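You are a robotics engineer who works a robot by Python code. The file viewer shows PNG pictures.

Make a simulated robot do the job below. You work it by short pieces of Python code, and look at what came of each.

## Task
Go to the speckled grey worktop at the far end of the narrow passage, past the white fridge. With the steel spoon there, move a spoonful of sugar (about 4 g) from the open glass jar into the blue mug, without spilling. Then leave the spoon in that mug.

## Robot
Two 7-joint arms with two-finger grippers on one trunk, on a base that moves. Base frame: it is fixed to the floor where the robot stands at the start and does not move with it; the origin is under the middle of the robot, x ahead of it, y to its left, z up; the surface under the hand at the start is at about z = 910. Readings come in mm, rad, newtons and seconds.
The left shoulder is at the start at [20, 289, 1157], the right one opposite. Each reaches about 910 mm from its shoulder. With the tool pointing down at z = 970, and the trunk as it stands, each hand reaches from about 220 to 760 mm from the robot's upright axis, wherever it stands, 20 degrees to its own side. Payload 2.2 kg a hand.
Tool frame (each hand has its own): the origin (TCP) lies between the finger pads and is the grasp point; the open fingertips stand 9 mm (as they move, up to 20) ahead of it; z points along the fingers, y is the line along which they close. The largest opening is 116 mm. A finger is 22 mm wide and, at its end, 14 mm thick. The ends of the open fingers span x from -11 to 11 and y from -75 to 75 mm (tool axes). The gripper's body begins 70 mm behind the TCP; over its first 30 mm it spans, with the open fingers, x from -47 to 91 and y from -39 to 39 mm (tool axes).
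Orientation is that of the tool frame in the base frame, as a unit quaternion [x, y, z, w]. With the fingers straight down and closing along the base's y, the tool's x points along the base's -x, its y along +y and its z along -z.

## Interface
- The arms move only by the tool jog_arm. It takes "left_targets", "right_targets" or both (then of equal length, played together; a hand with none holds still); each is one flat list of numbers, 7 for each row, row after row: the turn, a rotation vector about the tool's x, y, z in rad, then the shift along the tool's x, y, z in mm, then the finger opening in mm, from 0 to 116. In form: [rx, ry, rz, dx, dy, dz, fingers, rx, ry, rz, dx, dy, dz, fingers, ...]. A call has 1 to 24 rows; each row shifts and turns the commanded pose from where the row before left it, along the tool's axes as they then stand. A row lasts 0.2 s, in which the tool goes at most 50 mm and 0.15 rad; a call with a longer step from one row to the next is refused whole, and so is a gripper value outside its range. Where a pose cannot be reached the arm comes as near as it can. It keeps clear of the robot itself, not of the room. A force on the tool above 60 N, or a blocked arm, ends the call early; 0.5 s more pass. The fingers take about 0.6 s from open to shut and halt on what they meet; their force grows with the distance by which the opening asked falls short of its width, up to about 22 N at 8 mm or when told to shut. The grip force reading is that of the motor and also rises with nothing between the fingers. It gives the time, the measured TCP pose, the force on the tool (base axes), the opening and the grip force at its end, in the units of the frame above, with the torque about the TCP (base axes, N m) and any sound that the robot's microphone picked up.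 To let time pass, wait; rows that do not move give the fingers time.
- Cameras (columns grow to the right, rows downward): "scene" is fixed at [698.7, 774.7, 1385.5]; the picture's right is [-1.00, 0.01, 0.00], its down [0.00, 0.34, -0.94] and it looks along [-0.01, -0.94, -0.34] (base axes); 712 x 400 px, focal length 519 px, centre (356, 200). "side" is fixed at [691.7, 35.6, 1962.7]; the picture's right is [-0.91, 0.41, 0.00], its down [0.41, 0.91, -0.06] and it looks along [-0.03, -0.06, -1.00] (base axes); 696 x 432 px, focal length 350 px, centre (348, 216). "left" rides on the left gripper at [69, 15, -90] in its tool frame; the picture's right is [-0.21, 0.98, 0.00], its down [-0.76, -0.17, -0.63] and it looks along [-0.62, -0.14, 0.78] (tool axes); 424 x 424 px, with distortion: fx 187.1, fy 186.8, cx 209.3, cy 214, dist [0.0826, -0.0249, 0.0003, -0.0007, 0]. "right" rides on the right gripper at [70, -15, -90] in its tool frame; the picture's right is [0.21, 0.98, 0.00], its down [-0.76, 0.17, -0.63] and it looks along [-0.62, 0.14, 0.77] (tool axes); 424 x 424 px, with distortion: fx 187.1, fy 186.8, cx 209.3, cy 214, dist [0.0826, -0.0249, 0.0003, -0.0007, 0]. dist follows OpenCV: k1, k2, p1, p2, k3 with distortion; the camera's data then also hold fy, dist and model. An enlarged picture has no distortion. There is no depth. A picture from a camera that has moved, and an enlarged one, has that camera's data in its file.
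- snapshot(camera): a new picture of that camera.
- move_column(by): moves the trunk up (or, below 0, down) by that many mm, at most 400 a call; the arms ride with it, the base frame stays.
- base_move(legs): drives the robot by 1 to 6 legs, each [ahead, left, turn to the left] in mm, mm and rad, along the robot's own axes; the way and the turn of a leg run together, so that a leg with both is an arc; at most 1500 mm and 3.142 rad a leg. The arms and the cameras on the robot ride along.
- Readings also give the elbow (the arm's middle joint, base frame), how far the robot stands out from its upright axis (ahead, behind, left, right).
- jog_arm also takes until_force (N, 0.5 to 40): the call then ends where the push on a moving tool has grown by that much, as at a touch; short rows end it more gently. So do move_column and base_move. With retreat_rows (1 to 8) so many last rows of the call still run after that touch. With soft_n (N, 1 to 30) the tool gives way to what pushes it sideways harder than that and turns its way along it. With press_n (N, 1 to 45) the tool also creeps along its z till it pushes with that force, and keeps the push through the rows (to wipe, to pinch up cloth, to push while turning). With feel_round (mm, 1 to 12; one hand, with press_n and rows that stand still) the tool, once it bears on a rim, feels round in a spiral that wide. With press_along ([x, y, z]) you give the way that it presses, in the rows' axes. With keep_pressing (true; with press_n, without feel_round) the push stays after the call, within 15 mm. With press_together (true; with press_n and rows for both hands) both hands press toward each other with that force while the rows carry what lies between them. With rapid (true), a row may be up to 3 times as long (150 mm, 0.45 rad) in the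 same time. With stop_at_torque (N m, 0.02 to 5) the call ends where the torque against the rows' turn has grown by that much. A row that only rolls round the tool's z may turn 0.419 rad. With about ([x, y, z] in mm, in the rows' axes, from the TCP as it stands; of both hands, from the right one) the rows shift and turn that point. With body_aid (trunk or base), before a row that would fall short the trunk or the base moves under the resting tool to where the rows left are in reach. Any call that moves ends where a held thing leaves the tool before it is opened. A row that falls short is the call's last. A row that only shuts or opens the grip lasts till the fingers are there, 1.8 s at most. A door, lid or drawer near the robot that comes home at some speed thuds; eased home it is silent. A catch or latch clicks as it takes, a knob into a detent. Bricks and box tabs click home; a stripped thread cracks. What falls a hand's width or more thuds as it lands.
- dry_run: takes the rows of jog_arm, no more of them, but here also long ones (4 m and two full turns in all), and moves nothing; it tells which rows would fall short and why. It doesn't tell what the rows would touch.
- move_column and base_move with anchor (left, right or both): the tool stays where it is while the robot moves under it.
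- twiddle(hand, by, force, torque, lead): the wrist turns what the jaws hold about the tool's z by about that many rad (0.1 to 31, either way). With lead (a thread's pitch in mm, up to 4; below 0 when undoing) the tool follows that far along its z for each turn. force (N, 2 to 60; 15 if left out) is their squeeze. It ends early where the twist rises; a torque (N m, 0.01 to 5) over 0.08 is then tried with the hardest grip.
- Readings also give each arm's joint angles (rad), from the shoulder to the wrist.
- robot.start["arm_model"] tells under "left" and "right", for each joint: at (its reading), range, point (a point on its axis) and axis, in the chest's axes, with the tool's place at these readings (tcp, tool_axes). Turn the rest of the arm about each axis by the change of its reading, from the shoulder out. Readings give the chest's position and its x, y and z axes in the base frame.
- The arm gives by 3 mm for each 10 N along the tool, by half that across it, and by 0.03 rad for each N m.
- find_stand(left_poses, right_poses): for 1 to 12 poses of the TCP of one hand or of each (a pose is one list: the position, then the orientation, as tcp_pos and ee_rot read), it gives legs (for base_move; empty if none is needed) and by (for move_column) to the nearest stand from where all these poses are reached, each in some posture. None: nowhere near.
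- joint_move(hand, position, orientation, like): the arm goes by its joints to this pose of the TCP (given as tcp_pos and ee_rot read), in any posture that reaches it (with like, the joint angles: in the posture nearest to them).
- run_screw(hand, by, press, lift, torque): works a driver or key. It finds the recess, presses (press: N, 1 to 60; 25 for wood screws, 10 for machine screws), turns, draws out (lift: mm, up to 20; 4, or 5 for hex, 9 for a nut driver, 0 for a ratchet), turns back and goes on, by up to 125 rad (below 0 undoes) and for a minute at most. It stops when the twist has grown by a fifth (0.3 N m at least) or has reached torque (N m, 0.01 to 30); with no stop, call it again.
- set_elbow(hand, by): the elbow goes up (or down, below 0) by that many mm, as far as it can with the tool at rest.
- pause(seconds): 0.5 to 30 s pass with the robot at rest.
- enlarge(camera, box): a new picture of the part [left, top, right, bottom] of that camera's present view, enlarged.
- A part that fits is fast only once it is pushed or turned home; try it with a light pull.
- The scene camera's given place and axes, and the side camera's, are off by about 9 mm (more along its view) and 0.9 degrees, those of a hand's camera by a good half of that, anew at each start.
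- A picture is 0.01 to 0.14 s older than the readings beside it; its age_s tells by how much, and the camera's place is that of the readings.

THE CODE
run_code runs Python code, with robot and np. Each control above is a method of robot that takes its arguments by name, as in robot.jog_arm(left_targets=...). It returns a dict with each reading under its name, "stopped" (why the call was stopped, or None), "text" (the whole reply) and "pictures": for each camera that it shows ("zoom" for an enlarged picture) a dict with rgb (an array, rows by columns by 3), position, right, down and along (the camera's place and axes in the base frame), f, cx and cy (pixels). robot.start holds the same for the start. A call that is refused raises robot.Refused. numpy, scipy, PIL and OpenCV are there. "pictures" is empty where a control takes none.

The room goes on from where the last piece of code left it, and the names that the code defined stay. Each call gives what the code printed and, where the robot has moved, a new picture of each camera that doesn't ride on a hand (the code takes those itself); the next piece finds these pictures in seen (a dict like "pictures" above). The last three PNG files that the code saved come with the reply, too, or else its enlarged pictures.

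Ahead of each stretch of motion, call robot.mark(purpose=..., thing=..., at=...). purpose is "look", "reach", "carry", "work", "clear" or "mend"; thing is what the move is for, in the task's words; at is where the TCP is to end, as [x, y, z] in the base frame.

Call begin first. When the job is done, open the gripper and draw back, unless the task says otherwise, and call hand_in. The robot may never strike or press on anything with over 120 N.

Request:
begin()

```text
The code runs in /workdir/runs/start0.
time: 0.0
left_tcp_pos: [492.1, 179.5, 1277.5]
left_ee_rot: [0.0, 1.0, 0.0, 0.0]
left_contact_force: [0.3, -0.5, 0.2]
left_moment: [0.01, 0.01, 0.01]
left_width: 114.5
left_finger_force: 0.0
left_joint angles: [2.803, 0.042, 0.37, 1.367, -0.159, -1.47, 0.354]
left_elbow: [170.6, 293.0, 1490.2]
right_tcp_pos: [501.0, -308.8, 1286.3]
right_ee_rot: [0.001, 1.0, 0.0, 0.001]
right_contact_force: [-0.1, 0.5, 0.3]
right_moment: [0.01, 0.0, -0.01]
right_width: 114.4
right_finger_force: 0.1
right_joint angles: [2.838, 0.028, -0.019, 1.354, -0.021, -1.48, -0.024]
right_elbow: [159.0, -300.9, 1496.1]
trunk travel left (down, up): [-300.0, 190.0]
robot x, y, heading: [1.3, 3.5, -0.001]
stands out: [548.0, 274.0, 358.0, 385.0]
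chest position: [3.9, -0.5, 1155.3]
chest axes: [[1.0, 0.0, -0.0036], [0.0, 1.0, 0.0005], [0.0036, -0.0005, 1.0]]
at 0 s; pictures: scene, side
```

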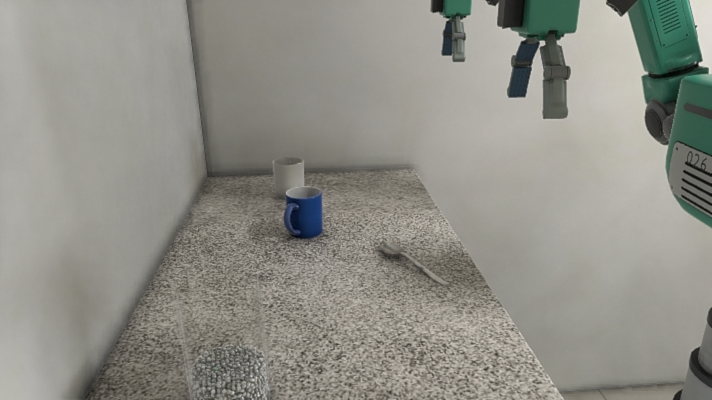

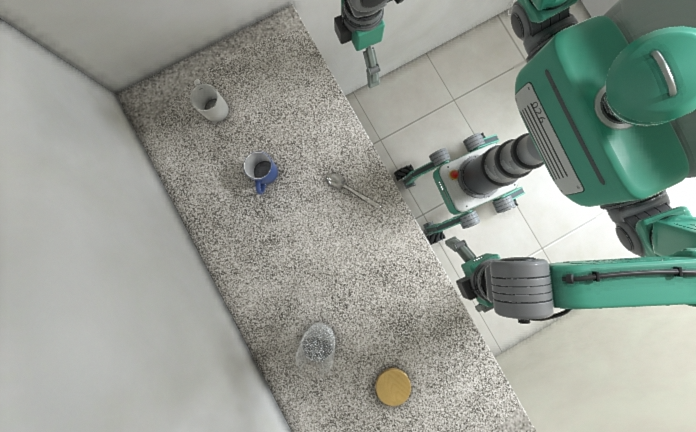

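```python
print(robot.start.keys())
print(robot.start['arm_model'])
from PIL import Image
for c,p in robot.start['pictures'].items():
    print(c,{k:v for k,v in p.items() if k!='rgb'})
P={}
def save(p,name,scale=1):
    im=Image.fromarray(p['rgb'])
    if scale!=1: im=im.resize((int(im.width*scale),int(im.height*scale)),Image.LANCZOS)
    im.save(name)
def zoom(cam,box,name):
    r=robot.enlarge(camera=cam,box=box)
    p=r['pictures']['zoom']; P[name]=p; save(p,name+'.png')
    print(name,p['rgb'].shape,{k:v for k,v in p.items() if k!='rgb'})
    return p
zoom('scene',[360,220,470,300],'sc_spoon')
zoom('side',[310,155,400,225],'sd_spoon')
zoom('scene',[140,240,320,400],'sc_jar')
```

```text
dict_keys(['stopped', 'text', 'time', 'left_tcp_pos', 'left_ee_rot', 'left_contact_force', 'left_moment', 'left_width', 'left_finger_force', 'left_joint angles', 'left_elbow', 'right_tcp_pos', 'right_ee_rot', 'right_contact_force', 'right_moment', 'right_width', 'right_finger_force', 'right_joint angles', 'right_elbow', 'trunk travel left (down, up)', 'robot x, y, heading', 'stands out', 'chest position', 'chest axes', 'pictures', 'arm_model'])
{'left': {'at': [2.803, 0.04189, 0.36984, 1.36624, -0.15935, -1.47027, 0.3543], 'range': [[-1.15192, 2.96706], [-0.40143, 2.56563], [-2.56563, 2.56563], [0.03491, 2.51327], [-2.86234, 2.86234], [-2.00713, 2.00713], [-3.00197, 3.00197]], 'point': [[15.8, 216.2, 1.0], [15.8, 289.1, 1.0], [51.7, 293.8, 104.0], [163.1, 293.3, 335.3], [268.0, 259.8, 355.9], [481.3, 180.9, 334.3], [481.7, 180.9, 279.3]], 'axis': [[0.0, -1.0, 0.0005], [-0.9444, 0.0002, 0.3288], [-0.3286, -0.0424, -0.9435], [0.3285, 0.9315, -0.1563], [-0.9338, 0.3451, 0.0944], [-0.3468, -0.9379, -0.0018], [-0.0063, 0.0004, 1.0]], 'slides': [False, False, False, False, False, False, False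], 'tcp': [482.6, 180.8, 126.7], 'tool_axes': [[-1.0, -0.0001, -0.0063], [-0.0001, 1.0, -0.0004], [0.0063, -0.0004, -1.0]]}, 'right': {'at': [2.83825, 0.0281, -0.01937, 1.35472, -0.02094, -1.47934, -0.02496], 'range': [[-1.15192, 2.96706], [-0.40143, 2.56563], [-2.56563, 2.56563], [0.03491, 2.51327], [-2.86234, 2.86234], [-2.00713, 2.00713], [-3.00197, 3.00197]], 'point': [[15.8, -215.1, 1.2], [15.8, -288.0, 1.2], [48.1, -291.0, 105.5], [153.2, -298.7, 339.6], [262.9, -302.1, 361.7], [490.5, -307.8, 342.5], [490.9, -307.8, 287.5]], 'axis': [[0.0, -1.0, 0.0005], [0.9554, -0.0001, -0.2953], [0.2952, -0.0277, 0.955], [0.0269, 0.9994, 0.0207], [0.9961, -0.025, -0.0841], [-0.0251, -0.9997, 0.0002], [0.0072, -0.0004, -1.0]], 'slides': [False, False, False, False, False, False, False], 'tcp': [492.0, -307.9, 134.9], 'tool_axes': [[-1.0, 0.0001, -0.0072], [0.0001, 1.0, -0.0004], [0.0072, -0.0004, -1.0]]}}
scene {'position': array([ 698.7,  774.7, 1385.5]), 'right': array([-1.    ,  0.0092,  0.    ]), 'down': array([ 0.0032,  0.343 , -0.9393]), 'along': array([-0.0087, -0.9393, -0.343 ]), 'f': 519.2, 'cx': 356.0, 'cy': 200.0, 'age_s': 0.095}
right {'position': array([ 431.8, -324.6, 1375.9]), 'right': array([-2.145e-01,  9.767e-01,  1.000e-04]), 'down': array([0.7554, 0.1659, 0.6339]), 'along': array([ 0.6191,  0.136 , -0.7734]), 'f': 187.1, 'cx': 209.3, 'cy': 214.0, 'fy': 186.8, 'dist': array([ 0.0826, -0.0249,  0.0003, -0.0007,  0.    ]), 'model': 'radial', 'age_s': 0.049}
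left {'position': array([ 421.9,  194.3, 1367.3]), 'right': array([2.147e-01, 9.766e-01, 7.000e-04]), 'down': array([ 0.7569, -0.1669,  0.6319]), 'along': array([ 0.6173, -0.1352, -0.7751]), 'f': 187.1, 'cx': 209.3, 'cy': 214.0, 'fy': 186.8, 'dist': array([ 0.0826, -0.0249,  0.0003, -0.0007,  0.    ]), 'model': 'radial', 'age_s': 0.045}
side {'position': array([ 691.7,   35.6, 1962.7]), 'right': array([-0.9099,  0.4149,  0.    ]), 'down': array([ 0.4141,  0.9079, -0.0648]), 'along': array([-0.0269, -0.059 , -0.9979]), 'f': 349.8, 'cx': 348.0, 'cy': 216.0, 'age_s': 0.126}
sc_spoon (400, 712, 3) {'position': array([ 698.7,  774.7, 1385.5]), 'right': array([-1.    ,  0.0092,  0.    ]), 'down': array([ 0.0032,  0.343 , -0.9393]), 'along': array([-0.0087, -0.9393, -0.343 ]), 'f': 2595.8, 'cx': 61.0, 'cy': -100.0, 'age_s': 0.095}
sd_spoon (432, 696, 3) {'position': array([ 691.7,   35.6, 1962.7]), 'right': array([-0.9099,  0.4149,  0.    ]), 'down': array([ 0.4141,  0.9079, -0.0648]), 'along': array([-0.0269, -0.059 , -0.9979]), 'f': 2158.9, 'cx': 304.8, 'cy': 376.5, 'age_s': 0.126}
sc_jar (400, 712, 3) {'position': array([ 698.7,  774.7, 1385.5]), 'right': array([-1.    ,  0.0092,  0.    ]), 'down': array([ 0.0032,  0.343 , -0.9393]), 'along': array([-0.0087, -0.9393, -0.343 ]), 'f': 1297.9, 'cx': 671.0, 'cy': -100.0, 'age_s': 0.095}
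at 0 s; pictures: sc_spoon.png, sd_spoon.png, sc_jar.png
```

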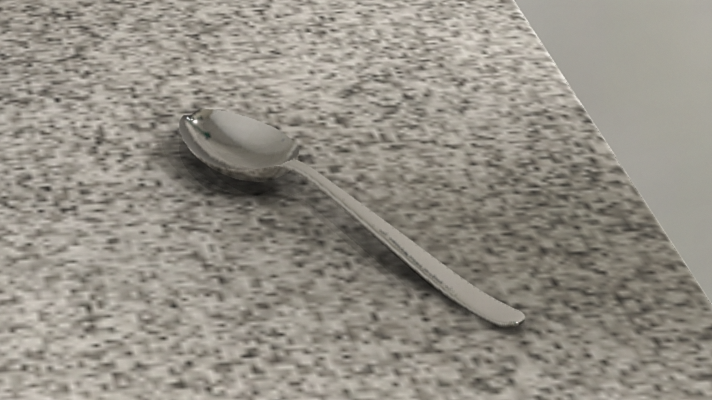

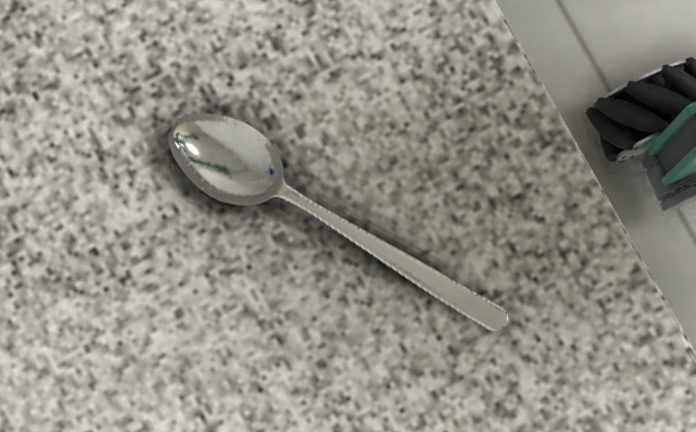

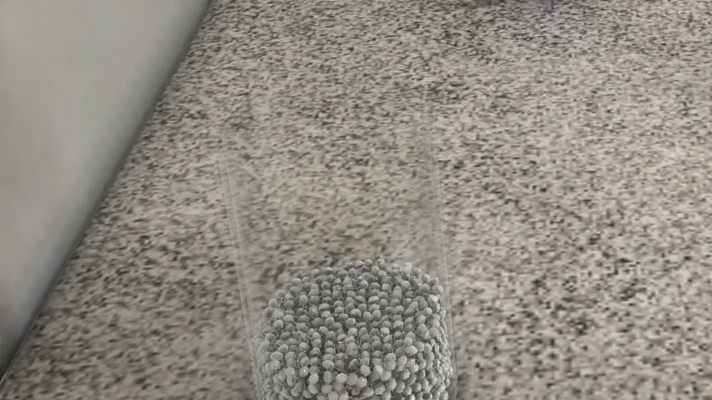

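```python
zoom('side',[275,305,365,385],'sd_jar')
for c in ['left','right']:
    p=robot.snapshot(camera=c)['pictures'][c]; P[c+'0']=p; save(p,c+'0.png',2)
```

```text
sd_jar (432, 696, 3) {'position': array([ 691.7,   35.6, 1962.7]), 'right': array([-0.9099,  0.4149,  0.    ]), 'down': array([ 0.4141,  0.9079, -0.0648]), 'along': array([-0.0269, -0.059 , -0.9979]), 'f': 1889.0, 'cx': 499.2, 'cy': -480.6, 'age_s': 0.126}
at 0 s; pictures: sd_jar.png, left0.png, right0.png
```

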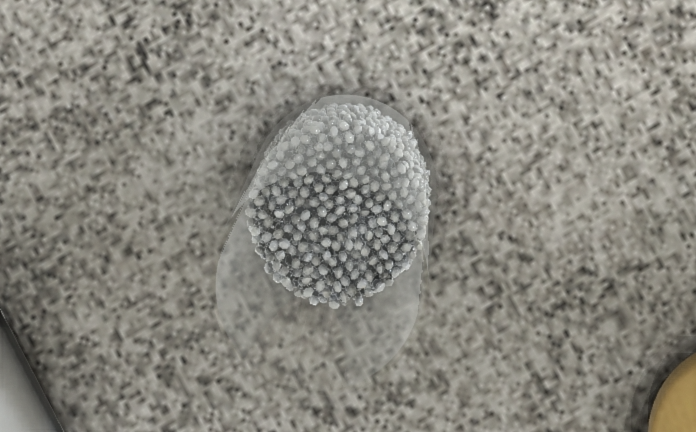

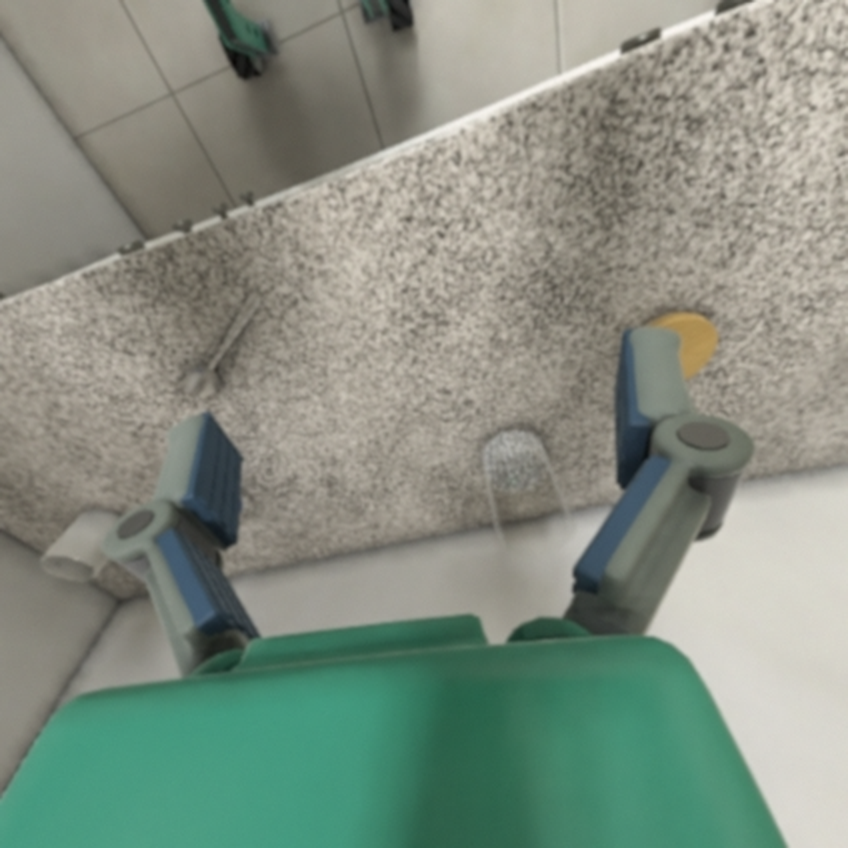

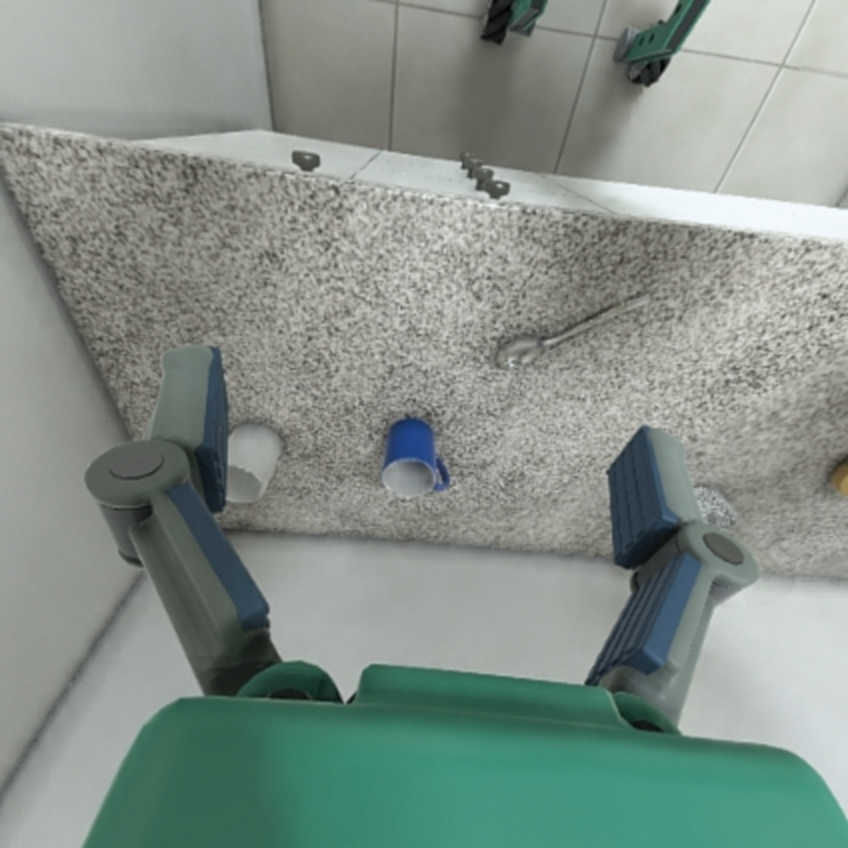

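```python
zoom('left',[225,200,305,290],'l_jar')
zoom('right',[175,195,245,265],'r_mug')
zoom('right',[235,125,335,205],'r_spoon')
```

```text
l_jar (424, 424, 3) {'position': array([ 421.9,  194.3, 1367.3]), 'right': array([2.147e-01, 9.766e-01, 7.000e-04]), 'down': array([ 0.7569, -0.1669,  0.6319]), 'along': array([ 0.6173, -0.1352, -0.7751]), 'f': 890.9, 'cx': -48.8, 'cy': 66.4, 'age_s': 0.045}
r_mug (424, 424, 3) {'position': array([ 431.8, -324.6, 1375.9]), 'right': array([-2.145e-01,  9.767e-01,  1.000e-04]), 'down': array([0.7554, 0.1659, 0.6339]), 'along': array([ 0.6191,  0.136 , -0.7734]), 'f': 1137.0, 'cx': 207.6, 'cy': 115.6, 'age_s': 0.049}
r_spoon (424, 424, 3) {'position': array([ 431.8, -324.6, 1375.9]), 'right': array([-2.145e-01,  9.767e-01,  1.000e-04]), 'down': array([0.7554, 0.1659, 0.6339]), 'along': array([ 0.6191,  0.136 , -0.7734]), 'f': 819.7, 'cx': -110.9, 'cy': 422.9, 'age_s': 0.049}
at 0 s; pictures: l_jar.png, r_mug.png, r_spoon.png
```

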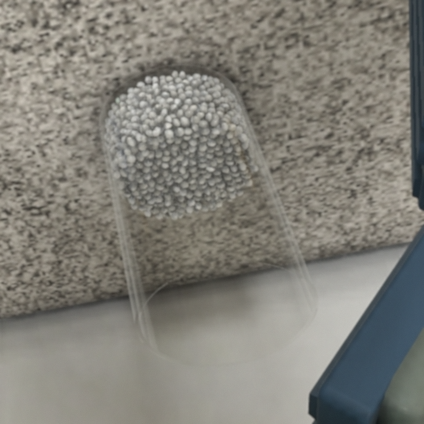

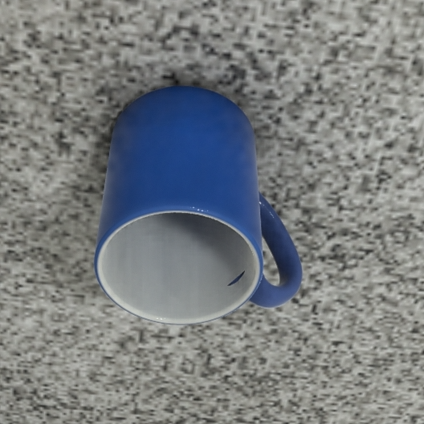

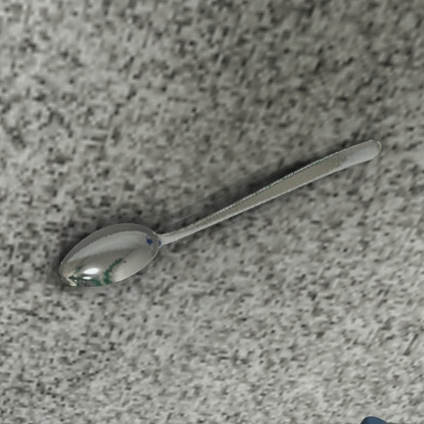

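```python
zoom('scene',[260,175,350,245],'sc_mug')
zoom('side',[225,135,300,205],'sd_mug')
zoom('left',[75,135,145,205],'l_spoon')
```

```text
sc_mug (400, 712, 3) {'position': array([ 698.7,  774.7, 1385.5]), 'right': array([-1.    ,  0.0092,  0.    ]), 'down': array([ 0.0032,  0.343 , -0.9393]), 'along': array([-0.0087, -0.9393, -0.343 ]), 'f': 2966.6, 'cx': 647.4, 'cy': 142.9, 'age_s': 0.095}
sd_mug (432, 696, 3) {'position': array([ 691.7,   35.6, 1962.7]), 'right': array([-0.9099,  0.4149,  0.    ]), 'down': array([ 0.4141,  0.9079, -0.0648]), 'along': array([-0.0269, -0.059 , -0.9979]), 'f': 2158.9, 'cx': 875.7, 'cy': 499.9, 'age_s': 0.126}
l_spoon (424, 424, 3) {'position': array([ 421.9,  194.3, 1367.3]), 'right': array([2.147e-01, 9.766e-01, 7.000e-04]), 'down': array([ 0.7569, -0.1669,  0.6319]), 'along': array([ 0.6173, -0.1352, -0.7751]), 'f': 1155.1, 'cx': 806.5, 'cy': 477.9, 'age_s': 0.045}
at 0 s; pictures: sc_mug.png, sd_mug.png, l_spoon.png
```

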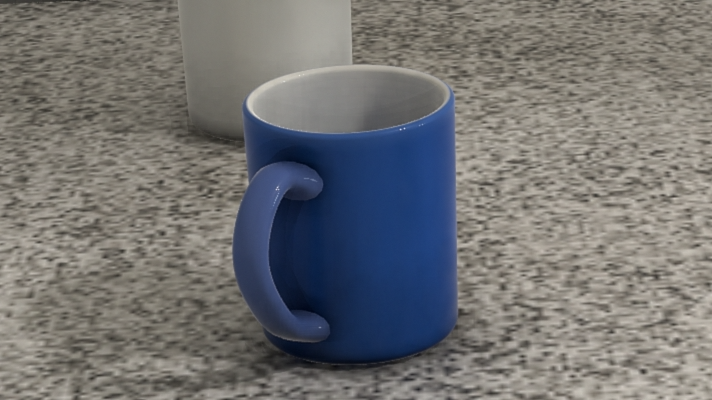

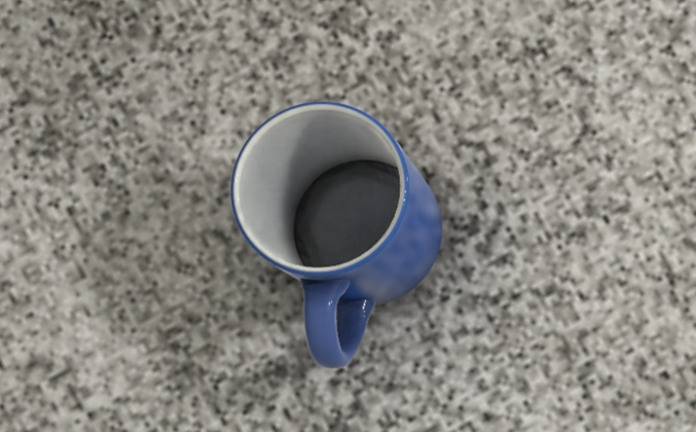

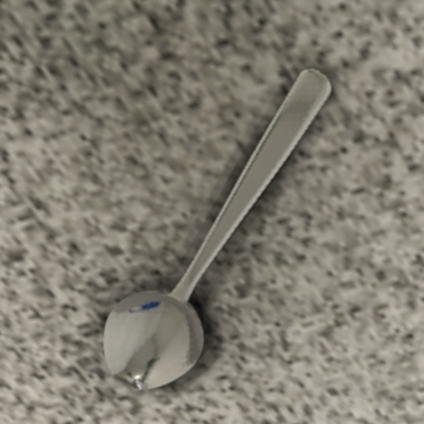

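```python
from scipy.spatial.transform import Rotation as R
from scipy.optimize import least_squares
import cv2
np.set_printoptions(precision=2,suppress=True,linewidth=160)
def ray(p,u,v):
    if isinstance(p,str): p=P[p]
    if 'dist' in p:
        K=np.array([[p['f'],0,p['cx']],[0,p['fy'],p['cy']],[0,0,1]])
        x,y=cv2.undistortPoints(np.array([[[u,v]]],float),K,np.array(p['dist'],float))[0,0]
    else: x,y=(u-p['cx'])/p['f'],(v-p['cy'])/p['f']
    d=p['along']+x*p['right']+y*p['down']
    return np.array(p['position'],float),d/np.linalg.norm(d)
def proj(p,X):
    if isinstance(p,str): p=P[p]
    X=np.atleast_2d(X)-p['position']
    z=X@p['along'];x=X@p['right']/z;y=X@p['down']/z
    if 'dist' in p:
        k1,k2,p1,p2,k3=p['dist'];r2=x*x+y*y;s=1+k1*r2+k2*r2*r2
        x,y=x*s+2*p1*x*y+p2*(r2+2*x*x),y*s+p1*(r2+2*y*y)+2*p2*x*y
    return np.c_[p['cx']+p['f']*x,p['cy']+p.get('fy',p['f'])*y]
def atz(p,u,v,z):
    o,d=ray(p,u,v);return o+d*(z-o[2])/d[2]
def tri(obs):
    A=np.zeros((3,3));b=np.zeros(3);rs=[ray(*o) for o in obs]
    for o,d in rs:
        M=np.eye(3)-np.outer(d,d);A+=M;b+=M@o
    X=np.linalg.solve(A,b)
    return X,np.array([np.linalg.norm(np.cross(X-o,d)) for o,d in rs])
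OB={'end':[('sc_spoon',522,320),('sd_spoon',504,325),('r_spoon',381,146),('l_spoon',320,72)],
'neck':[('sc_spoon',293,163),('sd_spoon',283,190),('r_spoon',160,240),('l_spoon',180,295)],
'tip':[('sc_spoon',183,117),('sd_spoon',172,132),('r_spoon',60,272),('l_spoon',136,388)],
'mug':[('sc_mug',349,100),('sd_mug',320,190),('r_mug',179,267)]}
for k,o in OB.items():
    print(k,*tri(o))
    for oo in o: print('   ',oo[0],atz(*oo,920 if k!='mug' else 1005))
print(tri([('sc_jar',350,315),('sd_jar',334,230),('l_jar',190,170)]))
```

```text
end [543.14 -17.29 931.56] [14.52 25.07  7.78  7.36]
    sc_spoon [523.99 -54.93 920.  ]
    sd_spoon [565.35  -8.75 920.  ]
    r_spoon [540.39 -17.09 920.  ]
    l_spoon [538.9  -24.48 920.  ]
neck [ 614.87 -118.06  942.6 ] [15.92 23.17  6.47  7.49]
    sc_spoon [ 594.85 -185.4   920.  ]
    sd_spoon [ 635.5  -113.21  920.  ]
    r_spoon [ 621.   -114.41  920.  ]
    l_spoon [ 616.55 -131.88  920.  ]
tip [ 652.59 -166.28  939.24] [14.86 22.22  8.47  4.97]
    sc_spoon [ 637.49 -230.46  920.  ]
    sd_spoon [ 672.93 -161.6   920.  ]
    r_spoon [ 654.77 -166.28  920.  ]
    l_spoon [ 657.17 -179.46  920.  ]
mug [ 813.31 -251.85 1022.57] [15.43 19.86  7.44]
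    sc_mug [ 804.78 -317.06 1005.  ]
    sd_mug [ 834.94 -251.26 1005.  ]
    r_mug [ 822.13 -252.72 1005.  ]
(array([865.25, 259.54, 978.92]), array([17.8 , 28.87, 14.82]))
at 0 s; pictures: none, as the robot has not moved
```

```python
def tiles(cam,boxes):
    return [robot.enlarge(camera=cam,box=list(b))['pictures']['zoom'] for b in boxes]
T={}
T['side']=tiles('side',[(x,y,x+174,y+108) for x in (140,260,360) for y in (30,130,230,324)])
T['scene']=tiles('scene',[(x,y,x+178,y+100) for x in (120,250,380) for y in (165,235,300)])
T['left']=tiles('left',[(x,y,x+110,y+110) for x in (0,100,200,300) for y in (70,170)])
T['right']=tiles('right',[(x,y,x+110,y+110) for x in (20,110,210,310) for y in (80,170)])
X0,X1,Y0,Y1=470,1090,-640,560
def ortho(ps,z=910,res=1.0,rng=None):
    x0,x1,y0,y1=rng or (X0,X1,Y0,Y1)
    xs=np.arange(x0,x1,res);ys=np.arange(y0,y1,res)
    XX,YY=np.meshgrid(xs,ys,indexing='ij')
    pts=np.c_[XX.ravel(),YY.ravel(),np.full(XX.size,z)]
    out=np.zeros(XX.shape+(3,),np.uint8)
    for p in ps:
        uv=proj(p,pts).astype(np.float32).reshape(XX.shape+(2,))
        h,w=p['rgb'].shape[:2]
        m=(uv[...,0]>1)&(uv[...,0]<w-2)&(uv[...,1]>1)&(uv[...,1]<h-2)&(((pts-p['position'])@p['along']).reshape(XX.shape)>0)
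        im=cv2.remap(p['rgb'],uv[...,0]-0.5,uv[...,1]-0.5,cv2.INTER_LINEAR)
        out[m]=im[m]
    return out
O={c:ortho(T[c]) for c in T}
Image.fromarray(np.vstack([O['side'],O['scene']])).save('o1.png')
Image.fromarray(np.vstack([O['left'],O['right']])).save('o2.png')
```

```text
at 0 s; pictures: o1.png, o2.png
```

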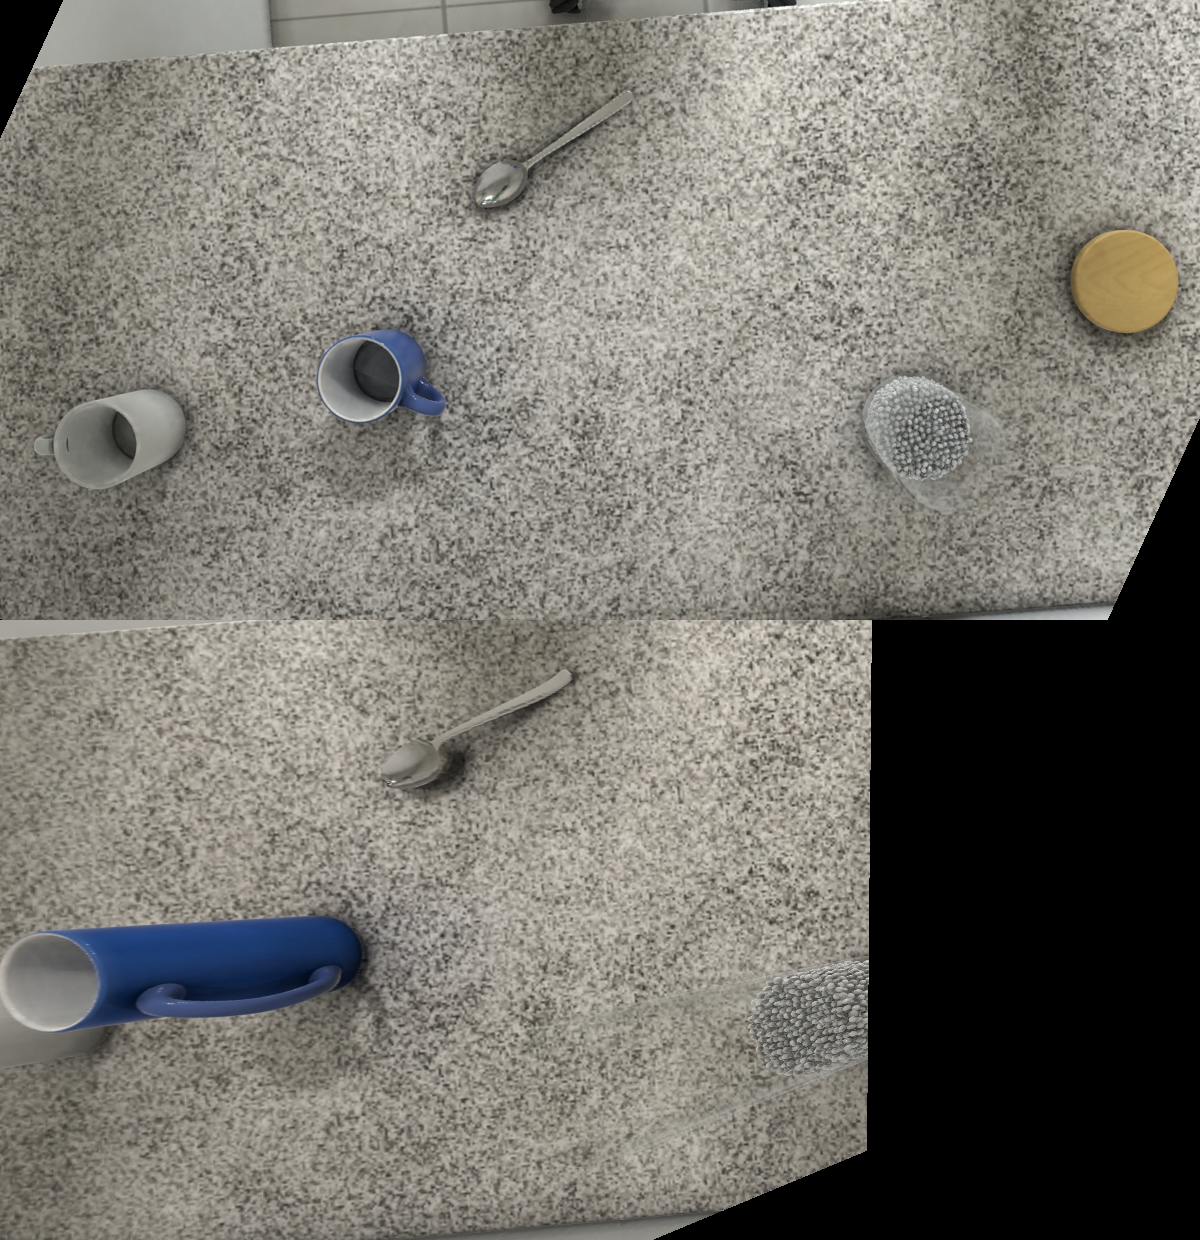

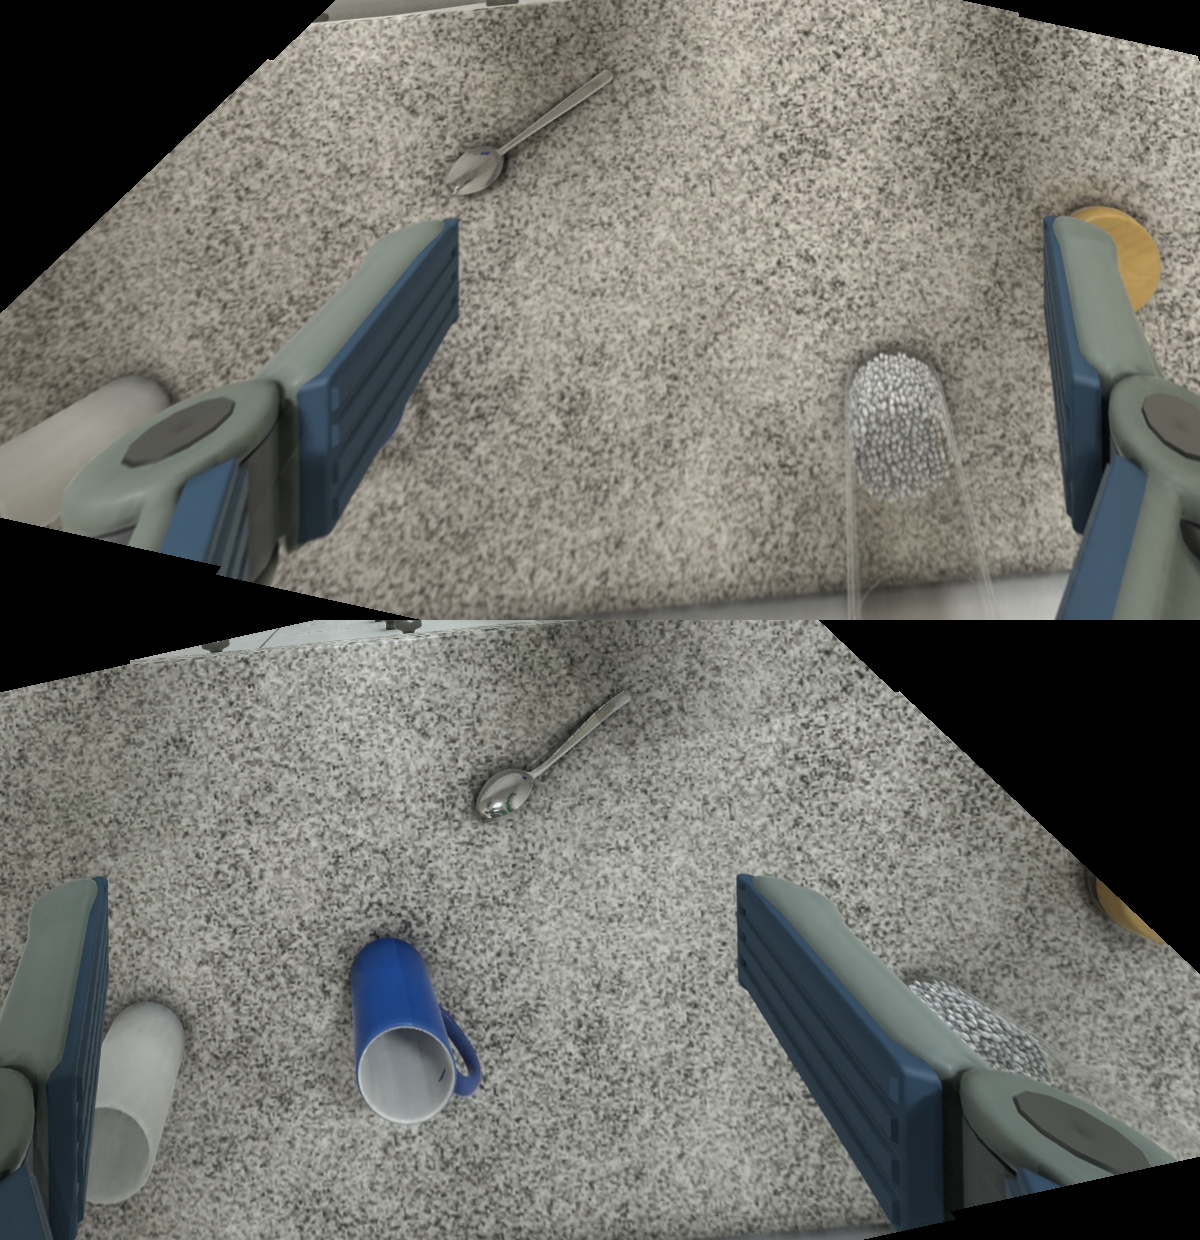

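```python
CAMS=['side','scene','left','right']
CORR={c:np.zeros(6) for c in CAMS}
def Rc(p): 
    M=np.c_[p['right'],p['down'],p['along']]
    u,_,vt=np.linalg.svd(M);return u@vt
def fix(p,cam,corr=None):
    c=(corr or CORR)[cam];M=Rc(p);q=dict(p)
    q['position']=p['position']+M@c[:3];M2=M@R.from_rotvec(c[3:]).as_matrix()
    q['right'],q['down'],q['along']=M2.T
    return q
def hp(im):
    g=cv2.cvtColor(im,cv2.COLOR_RGB2GRAY).astype(np.float32)
    return cv2.GaussianBlur(g,(0,0),1.2)-cv2.GaussianBlur(g,(0,0),6)
def match(A,B,S=80,h=22,step=30,th=0.5):
    a,b=hp(A),hp(B);out=[]
    for i in range(h,a.shape[0]-h,step):
        for j in range(h,a.shape[1]-h,step):
            if A[i-h:i+h+1,j-h:j+h+1].sum(2).min()==0: continue
            t=a[i-h:i+h+1,j-h:j+h+1]
            if t.std()<3: continue
            i0,j0=max(0,i-h-S),max(0,j-h-S)
            w=b[i0:i+h+S+1,j0:j+h+S+1]
            r=cv2.matchTemplate(w,t,cv2.TM_CCOEFF_NORMED)
            _,m,_,(jj,ii)=cv2.minMaxLoc(r)
            if m>th and 0<ii<r.shape[0]-1 and 0<jj<r.shape[1]-1:
                di=0.5*(r[ii-1,jj]-r[ii+1,jj])/(r[ii-1,jj]-2*m+r[ii+1,jj]);dj=0.5*(r[ii,jj-1]-r[ii,jj+1])/(r[ii,jj-1]-2*m+r[ii,jj+1])
                out.append((i,j,i0+ii+h+di,j0+jj+h+dj,m))
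    return np.array(out)
ZT=910.
def camrays(p,cam,pts):
    q=fix(p,cam);v=(pts-q['position'])@Rc(q);return v/v[:,2:]
def mk(viewA,viewB,S=80,rng=None,**kw):
    (ca,ta),(cb,tb)=viewA,viewB
    rng=rng or (X0,X1,Y0,Y1)
    A=ortho([fix(p,ca) for p in ta],ZT,rng=rng);B=ortho([fix(p,cb) for p in tb],ZT,rng=rng)
    m=match(B,A,S=S,**kw)
    pb=np.c_[rng[0]+m[:,0],rng[2]+m[:,1],np.full(len(m),ZT)];pa=np.c_[rng[0]+m[:,2],rng[2]+m[:,3],np.full(len(m),ZT)]
    print(ca,cb,len(m),np.median(pa-pb,0),np.median(m[:,4]))
    return dict(ca=ca,cb=cb,pa=ta[0],pb=tb[0],va=camrays(ta[0],ca,pa),vb=camrays(tb[0],cb,pb))
def hit(p,cam,v,corr,z):
    q=fix(p,cam,corr);d=v@Rc(q).T;return q['position']+d*((z-q['position'][2])/d[:,2:])
EXTRA=[]
def BA(Ms,zs=3.):
    global ZT
    def f(x,ret=False):
        corr={c:x[6*i:6*i+6] for i,c in enumerate(CAMS)};z=x[24];res=[];st=[]
        for k,m in enumerate(Ms):
            e=(hit(m['pa'],m['ca'],m['va'],corr,z)-hit(m['pb'],m['cb'],m['vb'],corr,z))[:,:2]
            n=np.linalg.norm(e,axis=1,keepdims=True);st.append(np.median(n))
            e=e/np.sqrt(1+(n/1.5)**2)
            res.append(e.ravel()/0.7*min(1,np.sqrt(60/len(e))))
        for c in CAMS:
            s=1 if c in('side','scene') else .55
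            res+= [corr[c][:3]/(6*s),corr[c][3:]/(0.011*s)]
        res.append([(z-910)/zs])
        for g in EXTRA: res.append(g(corr))
        return st if ret else np.concatenate(res)
    x0=np.r_[np.concatenate([CORR[c] for c in CAMS]),ZT]
    s=least_squares(f,x0,x_scale=np.r_[np.tile([1,1,1,.002,.002,.002],4),1])
    sd=np.sqrt(np.diag(np.linalg.inv(s.jac.T@s.jac)))
    for i,c in enumerate(CAMS):
        CORR[c]=s.x[6*i:6*i+6];print(c,CORR[c][:3],np.degrees(CORR[c][3:]),'sd',sd[6*i:6*i+3],np.degrees(sd[6*i+3:6*i+6]))
    ZT=s.x[24];print('z',ZT,sd[24],np.array(f(s.x,True)))
V={c:(c,T[c]) for c in T}
Ms=[mk(V['side'],V[c]) for c in CAMS[1:]]
def BA0(Ms):
    def f(x):
        corr={c:x[6*i:6*i+6] for i,c in enumerate(CAMS)};res=[]
        for m in Ms: res.append((hit(m['pa'],m['ca'],m['va'],corr,910)-hit(m['pb'],m['cb'],m['vb'],corr,910))[:,:2].ravel()/2)
        for c in CAMS:
            s=1 if c in('side','scene') else .55
            res+= [corr[c][:3]/(6*s),corr[c][3:]/(0.011*s)]
        return np.concatenate(res)
    s=least_squares(f,np.zeros(24),loss='soft_l1',x_scale=np.tile([1,1,1,.002,.002,.002],4))
    for i,c in enumerate(CAMS): CORR[c]=s.x[6*i:6*i+6]
BA0(Ms);BA(Ms)
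Ms=[mk(V['side'],V[c],S=8) for c in CAMS[1:]]
BA(Ms,10)
```

```text
side scene 415 [35.81 53.72  0.  ] 0.9198504090309143
side left 511 [23.76 16.98  0.  ] 0.9602401256561279
side right 500 [15.78 -0.61  0.  ] 0.9536978006362915
side [ 3.55 -6.37  7.31] [ 0.97  0.54 -0.78] sd [2.53 2.44 3.23] [0.08 0.09 0.18]
scene [ 1.95  3.17 -7.46] [-0.73 -0.85  0.54] sd [3.21 1.9  3.64] [0.02 0.17 0.07]
left [ 2.09  2.35 -1.11] [ 0.1  -0.14  0.05] sd [2.15 1.96 1.96] [0.04 0.12 0.14]
right [-2.93 -1.82  2.59] [ 0.34 -0.67  0.01] sd [2.53 2.12 2.1 ] [0.04 0.12 0.14]
z 912.4943959552995 2.227230300651503 [0.11 0.07 0.08]
side scene 459 [-0.02 -0.    0.  ] 0.9970211386680603
side left 498 [ 0.01 -0.    0.  ] 0.9903763830661774
side right 474 [-0. -0.  0.] 0.9977507889270782
side [ 4.14 -6.61  7.85] [ 0.97  0.54 -0.78] sd [2.53 2.39 3.27] [0.07 0.09 0.18]
scene [ 2.48  1.35 -5.88] [-0.73 -0.85  0.54] sd [3.24 2.48 3.93] [0.02 0.17 0.06]
left [ 1.72  3.3  -1.82] [ 0.1  -0.14  0.05] sd [2.18 2.13 2.06] [0.04 0.12 0.14]
right [-1.94 -0.81  1.96] [ 0.34 -0.67  0.  ] sd [2.69 2.31 2.17] [0.04 0.12 0.14]
z 914.9595019903549 3.1541862541692662 [0.02 0.04 0.03]
at 0 s; pictures: none, as the robot has not moved
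```

```python
PC={'sc':'scene','sd':'side','l_':'left','r_':'right'}
def F(name): return fix(P[name],PC[name[:2]])
def trif(obs): return tri([(F(n),u,v) for n,u,v in obs])
for k,o in OB.items(): print(k,*trif(o))
print(trif([('sc_jar',350,315),('sd_jar',334,230),('l_jar',190,170)]))
def zoomavg(cam,box,name,n=4,scale=1):
    ps=[robot.enlarge(camera=cam,box=box)['pictures']['zoom'] for i in range(n)]
    p=dict(ps[0]);p['rgb']=np.mean([q['rgb'] for q in ps],0).round().astype(np.uint8);P[name]=p;save(p,name+'.png',scale);return p
def tabsub(p,cam,ref='side'):
    q=fix(p,cam);h,w=p['rgb'].shape[:2]
    uu,vv=np.meshgrid(np.arange(w)+.5,np.arange(h)+.5)
    d=q['along']+((uu-q['cx'])/q['f'])[...,None]*q['right']+((vv-q['cy'])/q['f'])[...,None]*q['down']
    X=q['position']+d*((ZT-q['position'][2])/d[...,2:])
    o=ortho([fix(t,ref) for t in T[ref]],ZT)
    return cv2.remap(o,(X[...,1]-Y0).astype(np.float32),(X[...,0]-X0).astype(np.float32),cv2.INTER_LINEAR)
p=zoomavg('left',[235,235,295,295],'l_rim',scale=2)
p=zoomavg('scene',[150,240,290,320],'sc_rim',scale=1.5)
p=zoomavg('side',[280,315,350,385],'sd_rim',scale=1.5)
```

```text
end [541.23 -26.63 918.03] [0.83 1.43 0.19 0.54]
neck [ 614.55 -128.13  929.83] [1.26 0.24 1.31 1.21]
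tip [ 653.08 -176.66  926.45] [1.59 1.06 3.   2.41]
mug [ 814.64 -262.21 1008.63] [0.45 0.55 0.51]
(array([862.5 , 256.51, 969.24]), array([2.09, 3.75, 2.63]))
at 0 s; pictures: l_rim.png, sc_rim.png, sd_rim.png
```

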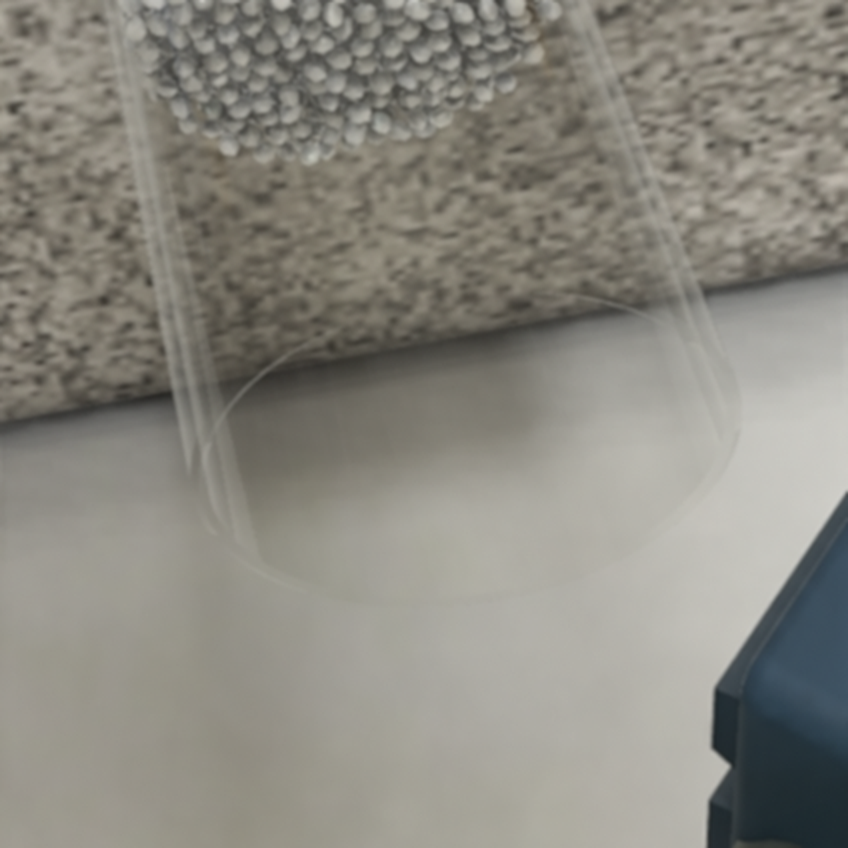

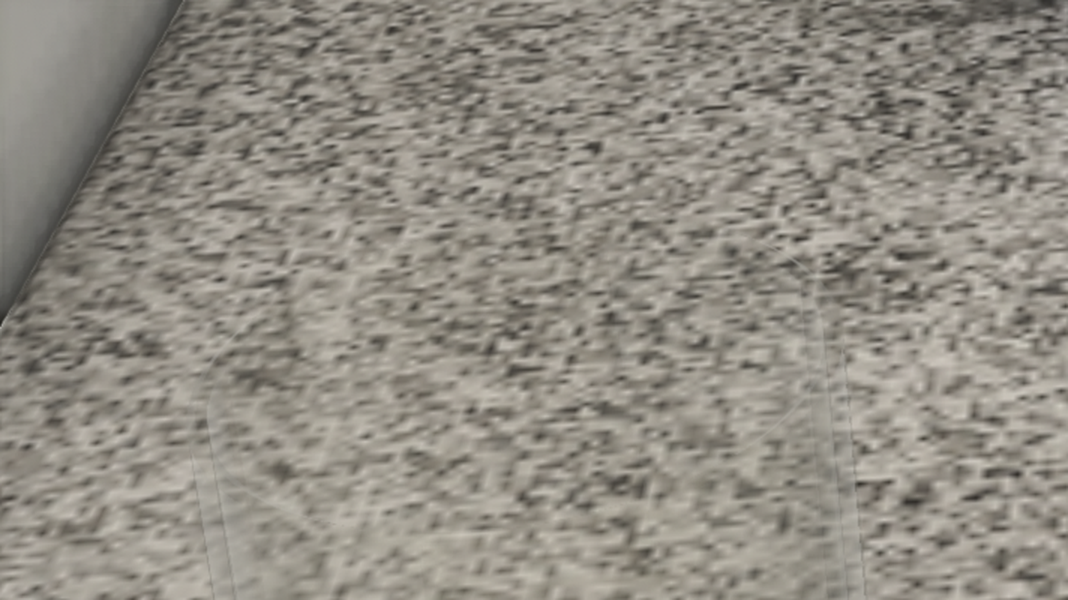

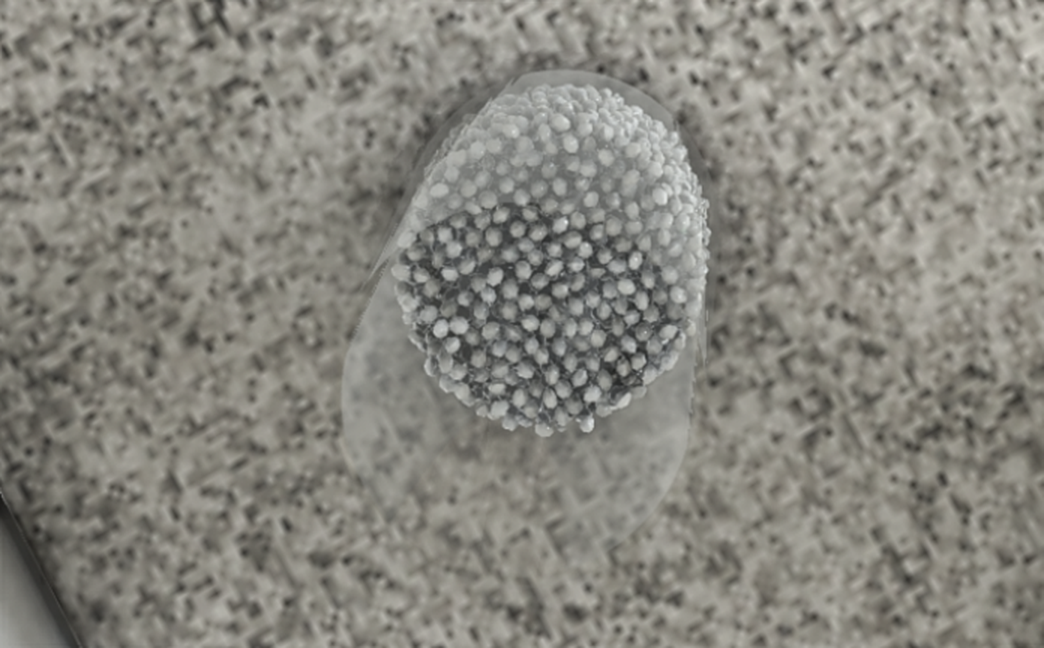

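```python
def fitcirc(obs,x0):
    def f(x):
        return [np.linalg.norm(atz(F(n),u/s,v/s,x[2])[:2]-x[:2])-x[3] for n,s,pts in obs for u,v in pts]
    s=least_squares(f,x0,loss='soft_l1');print(s.x,np.array(f(s.x)));return s.x
jr=fitcirc([('l_rim',2,[(203,465),(222,410),(270,365),(320,338),(570,293),(650,318),(690,510),(280,582),(400,603),(215,520)]),
('sd_rim',1.5,[(342,395),(350,345),(690,410),(670,495),(360,475)]),
('sc_rim',1.5,[(207,410),(235,335),(780,250),(815,275),(240,488),(320,522),(800,405),(755,445)])],[862,256,1080,45])
mg=fitcirc([('sc_mug',1,[(244,106),(454,95),(350,65),(350,137)]),('sd_mug',1,[(231,190),(409,190),(320,101),(320,279)]),('r_mug',1,[(95,262),(264,268),(180,325),(180,208)])],[814,-262,1008,38])
def circ(c,r,z,n=60):
    a=np.linspace(0,2*np.pi,n);return np.c_[c[0]+r*np.cos(a),c[1]+r*np.sin(a),np.full(n,z)]
def overlay(p,curves,name,s=2):
    im=cv2.resize(p['rgb'],None,fx=s,fy=s,interpolation=cv2.INTER_CUBIC)
    for k,c in enumerate(curves):
        for u,v in proj(p,c)*s:
            if abs(u)<1e4 and abs(v)<1e4: cv2.circle(im,(int(u),int(v)),1,[(255,0,0),(0,255,0),(0,0,255),(255,255,0),(255,0,255),(0,255,255)][k%6],-1)
    Image.fromarray(im).save(name)
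cs=[circ(jr,jr[3],jr[2]),circ(jr,47,ZT),circ(jr,44,969)]
overlay(F('l_jar'),cs,'a.png');overlay(F('sc_jar'),cs,'b.png',1.5);overlay(F('sd_jar'),cs,'c.png',1.5)
```

```text
[ 860.9   252.6  1078.23   47.49] [-0.18  0.67  0.32 -0.43  0.33 -0.54  0.47  0.94 -0.44 -0.51 -0.61 -0.79 -2.81 -0.48 -0.87 -0.44  1.42  0.46  0.62  0.96  0.92 -0.19  0.24]
[ 814.65 -261.99 1009.25   39.41] [-0.57 -0.03  0.29  0.33  0.05 -0.09  0.38  1.01 -0.11 -0.42 -0.24 -0.38]
at 0 s; pictures: a.png, b.png, c.png
```

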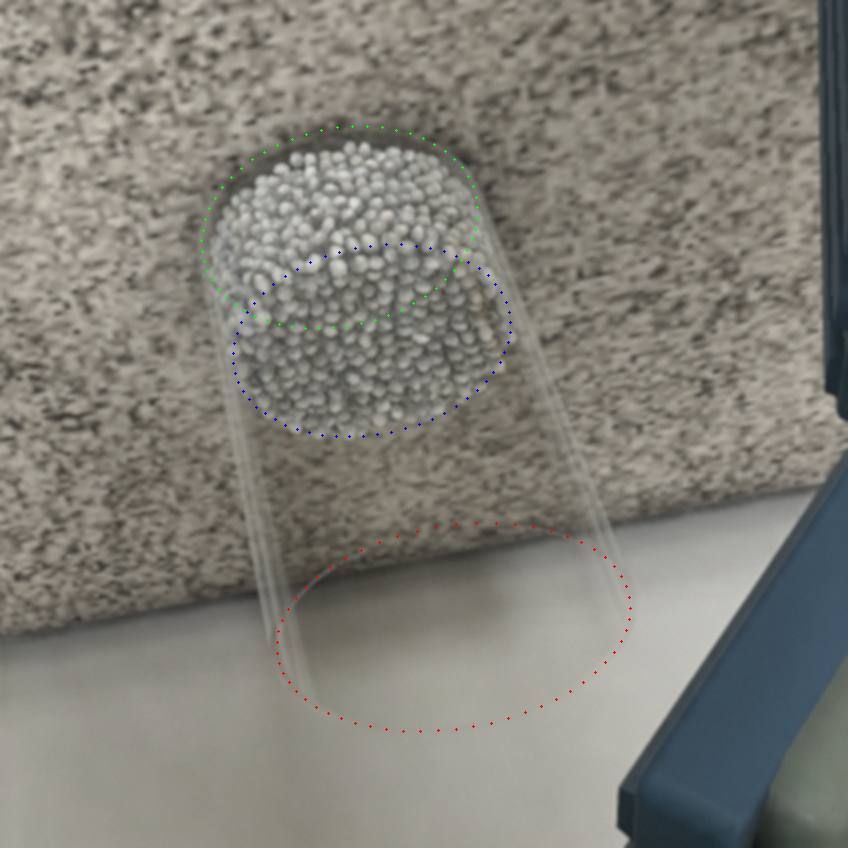

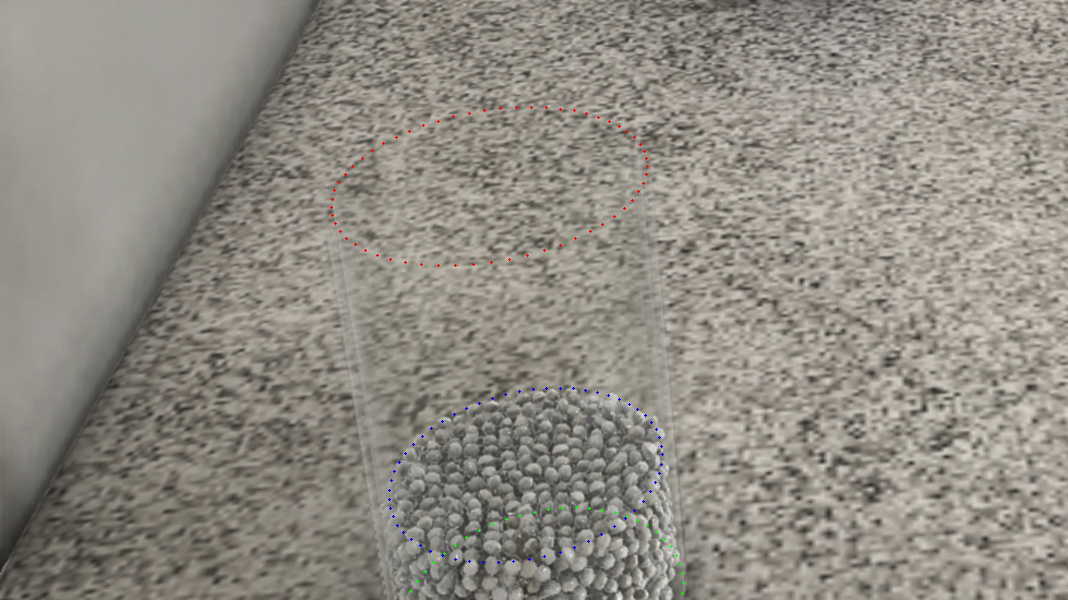

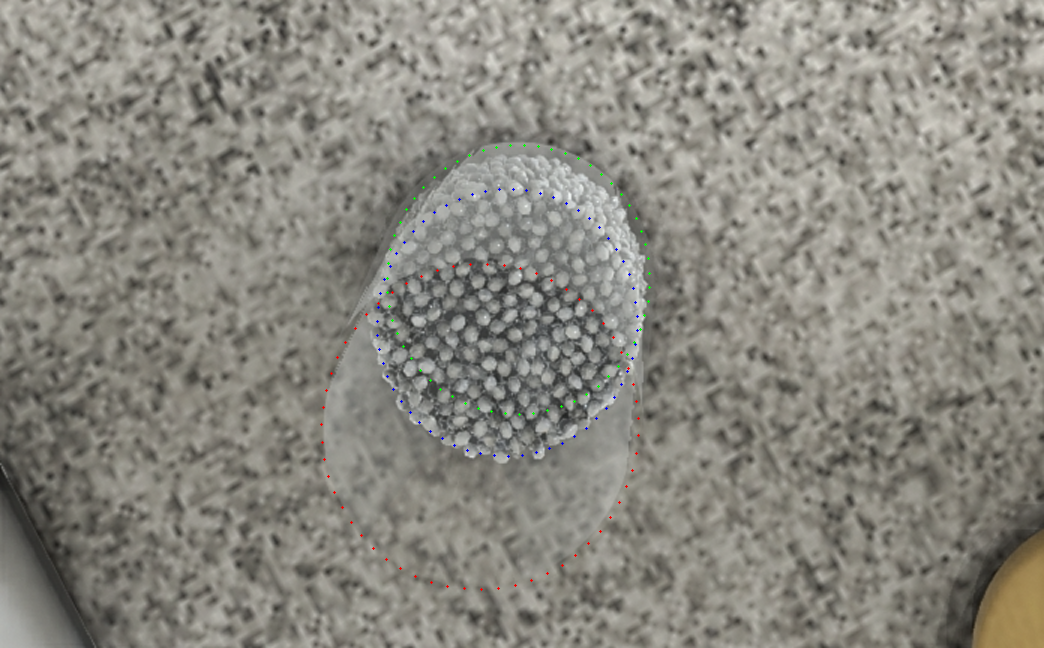

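```python
zoomavg('scene',[172,333,290,400],'sc_gr',scale=1.8)
zoomavg('scene',[355,228,473,294],'sc_sp2',scale=1.8)
zoomavg('right',[243,135,330,195],'r_sp2',scale=2.5)
```

```text
at 0 s; pictures: sc_gr.png, sc_sp2.png, r_sp2.png
```

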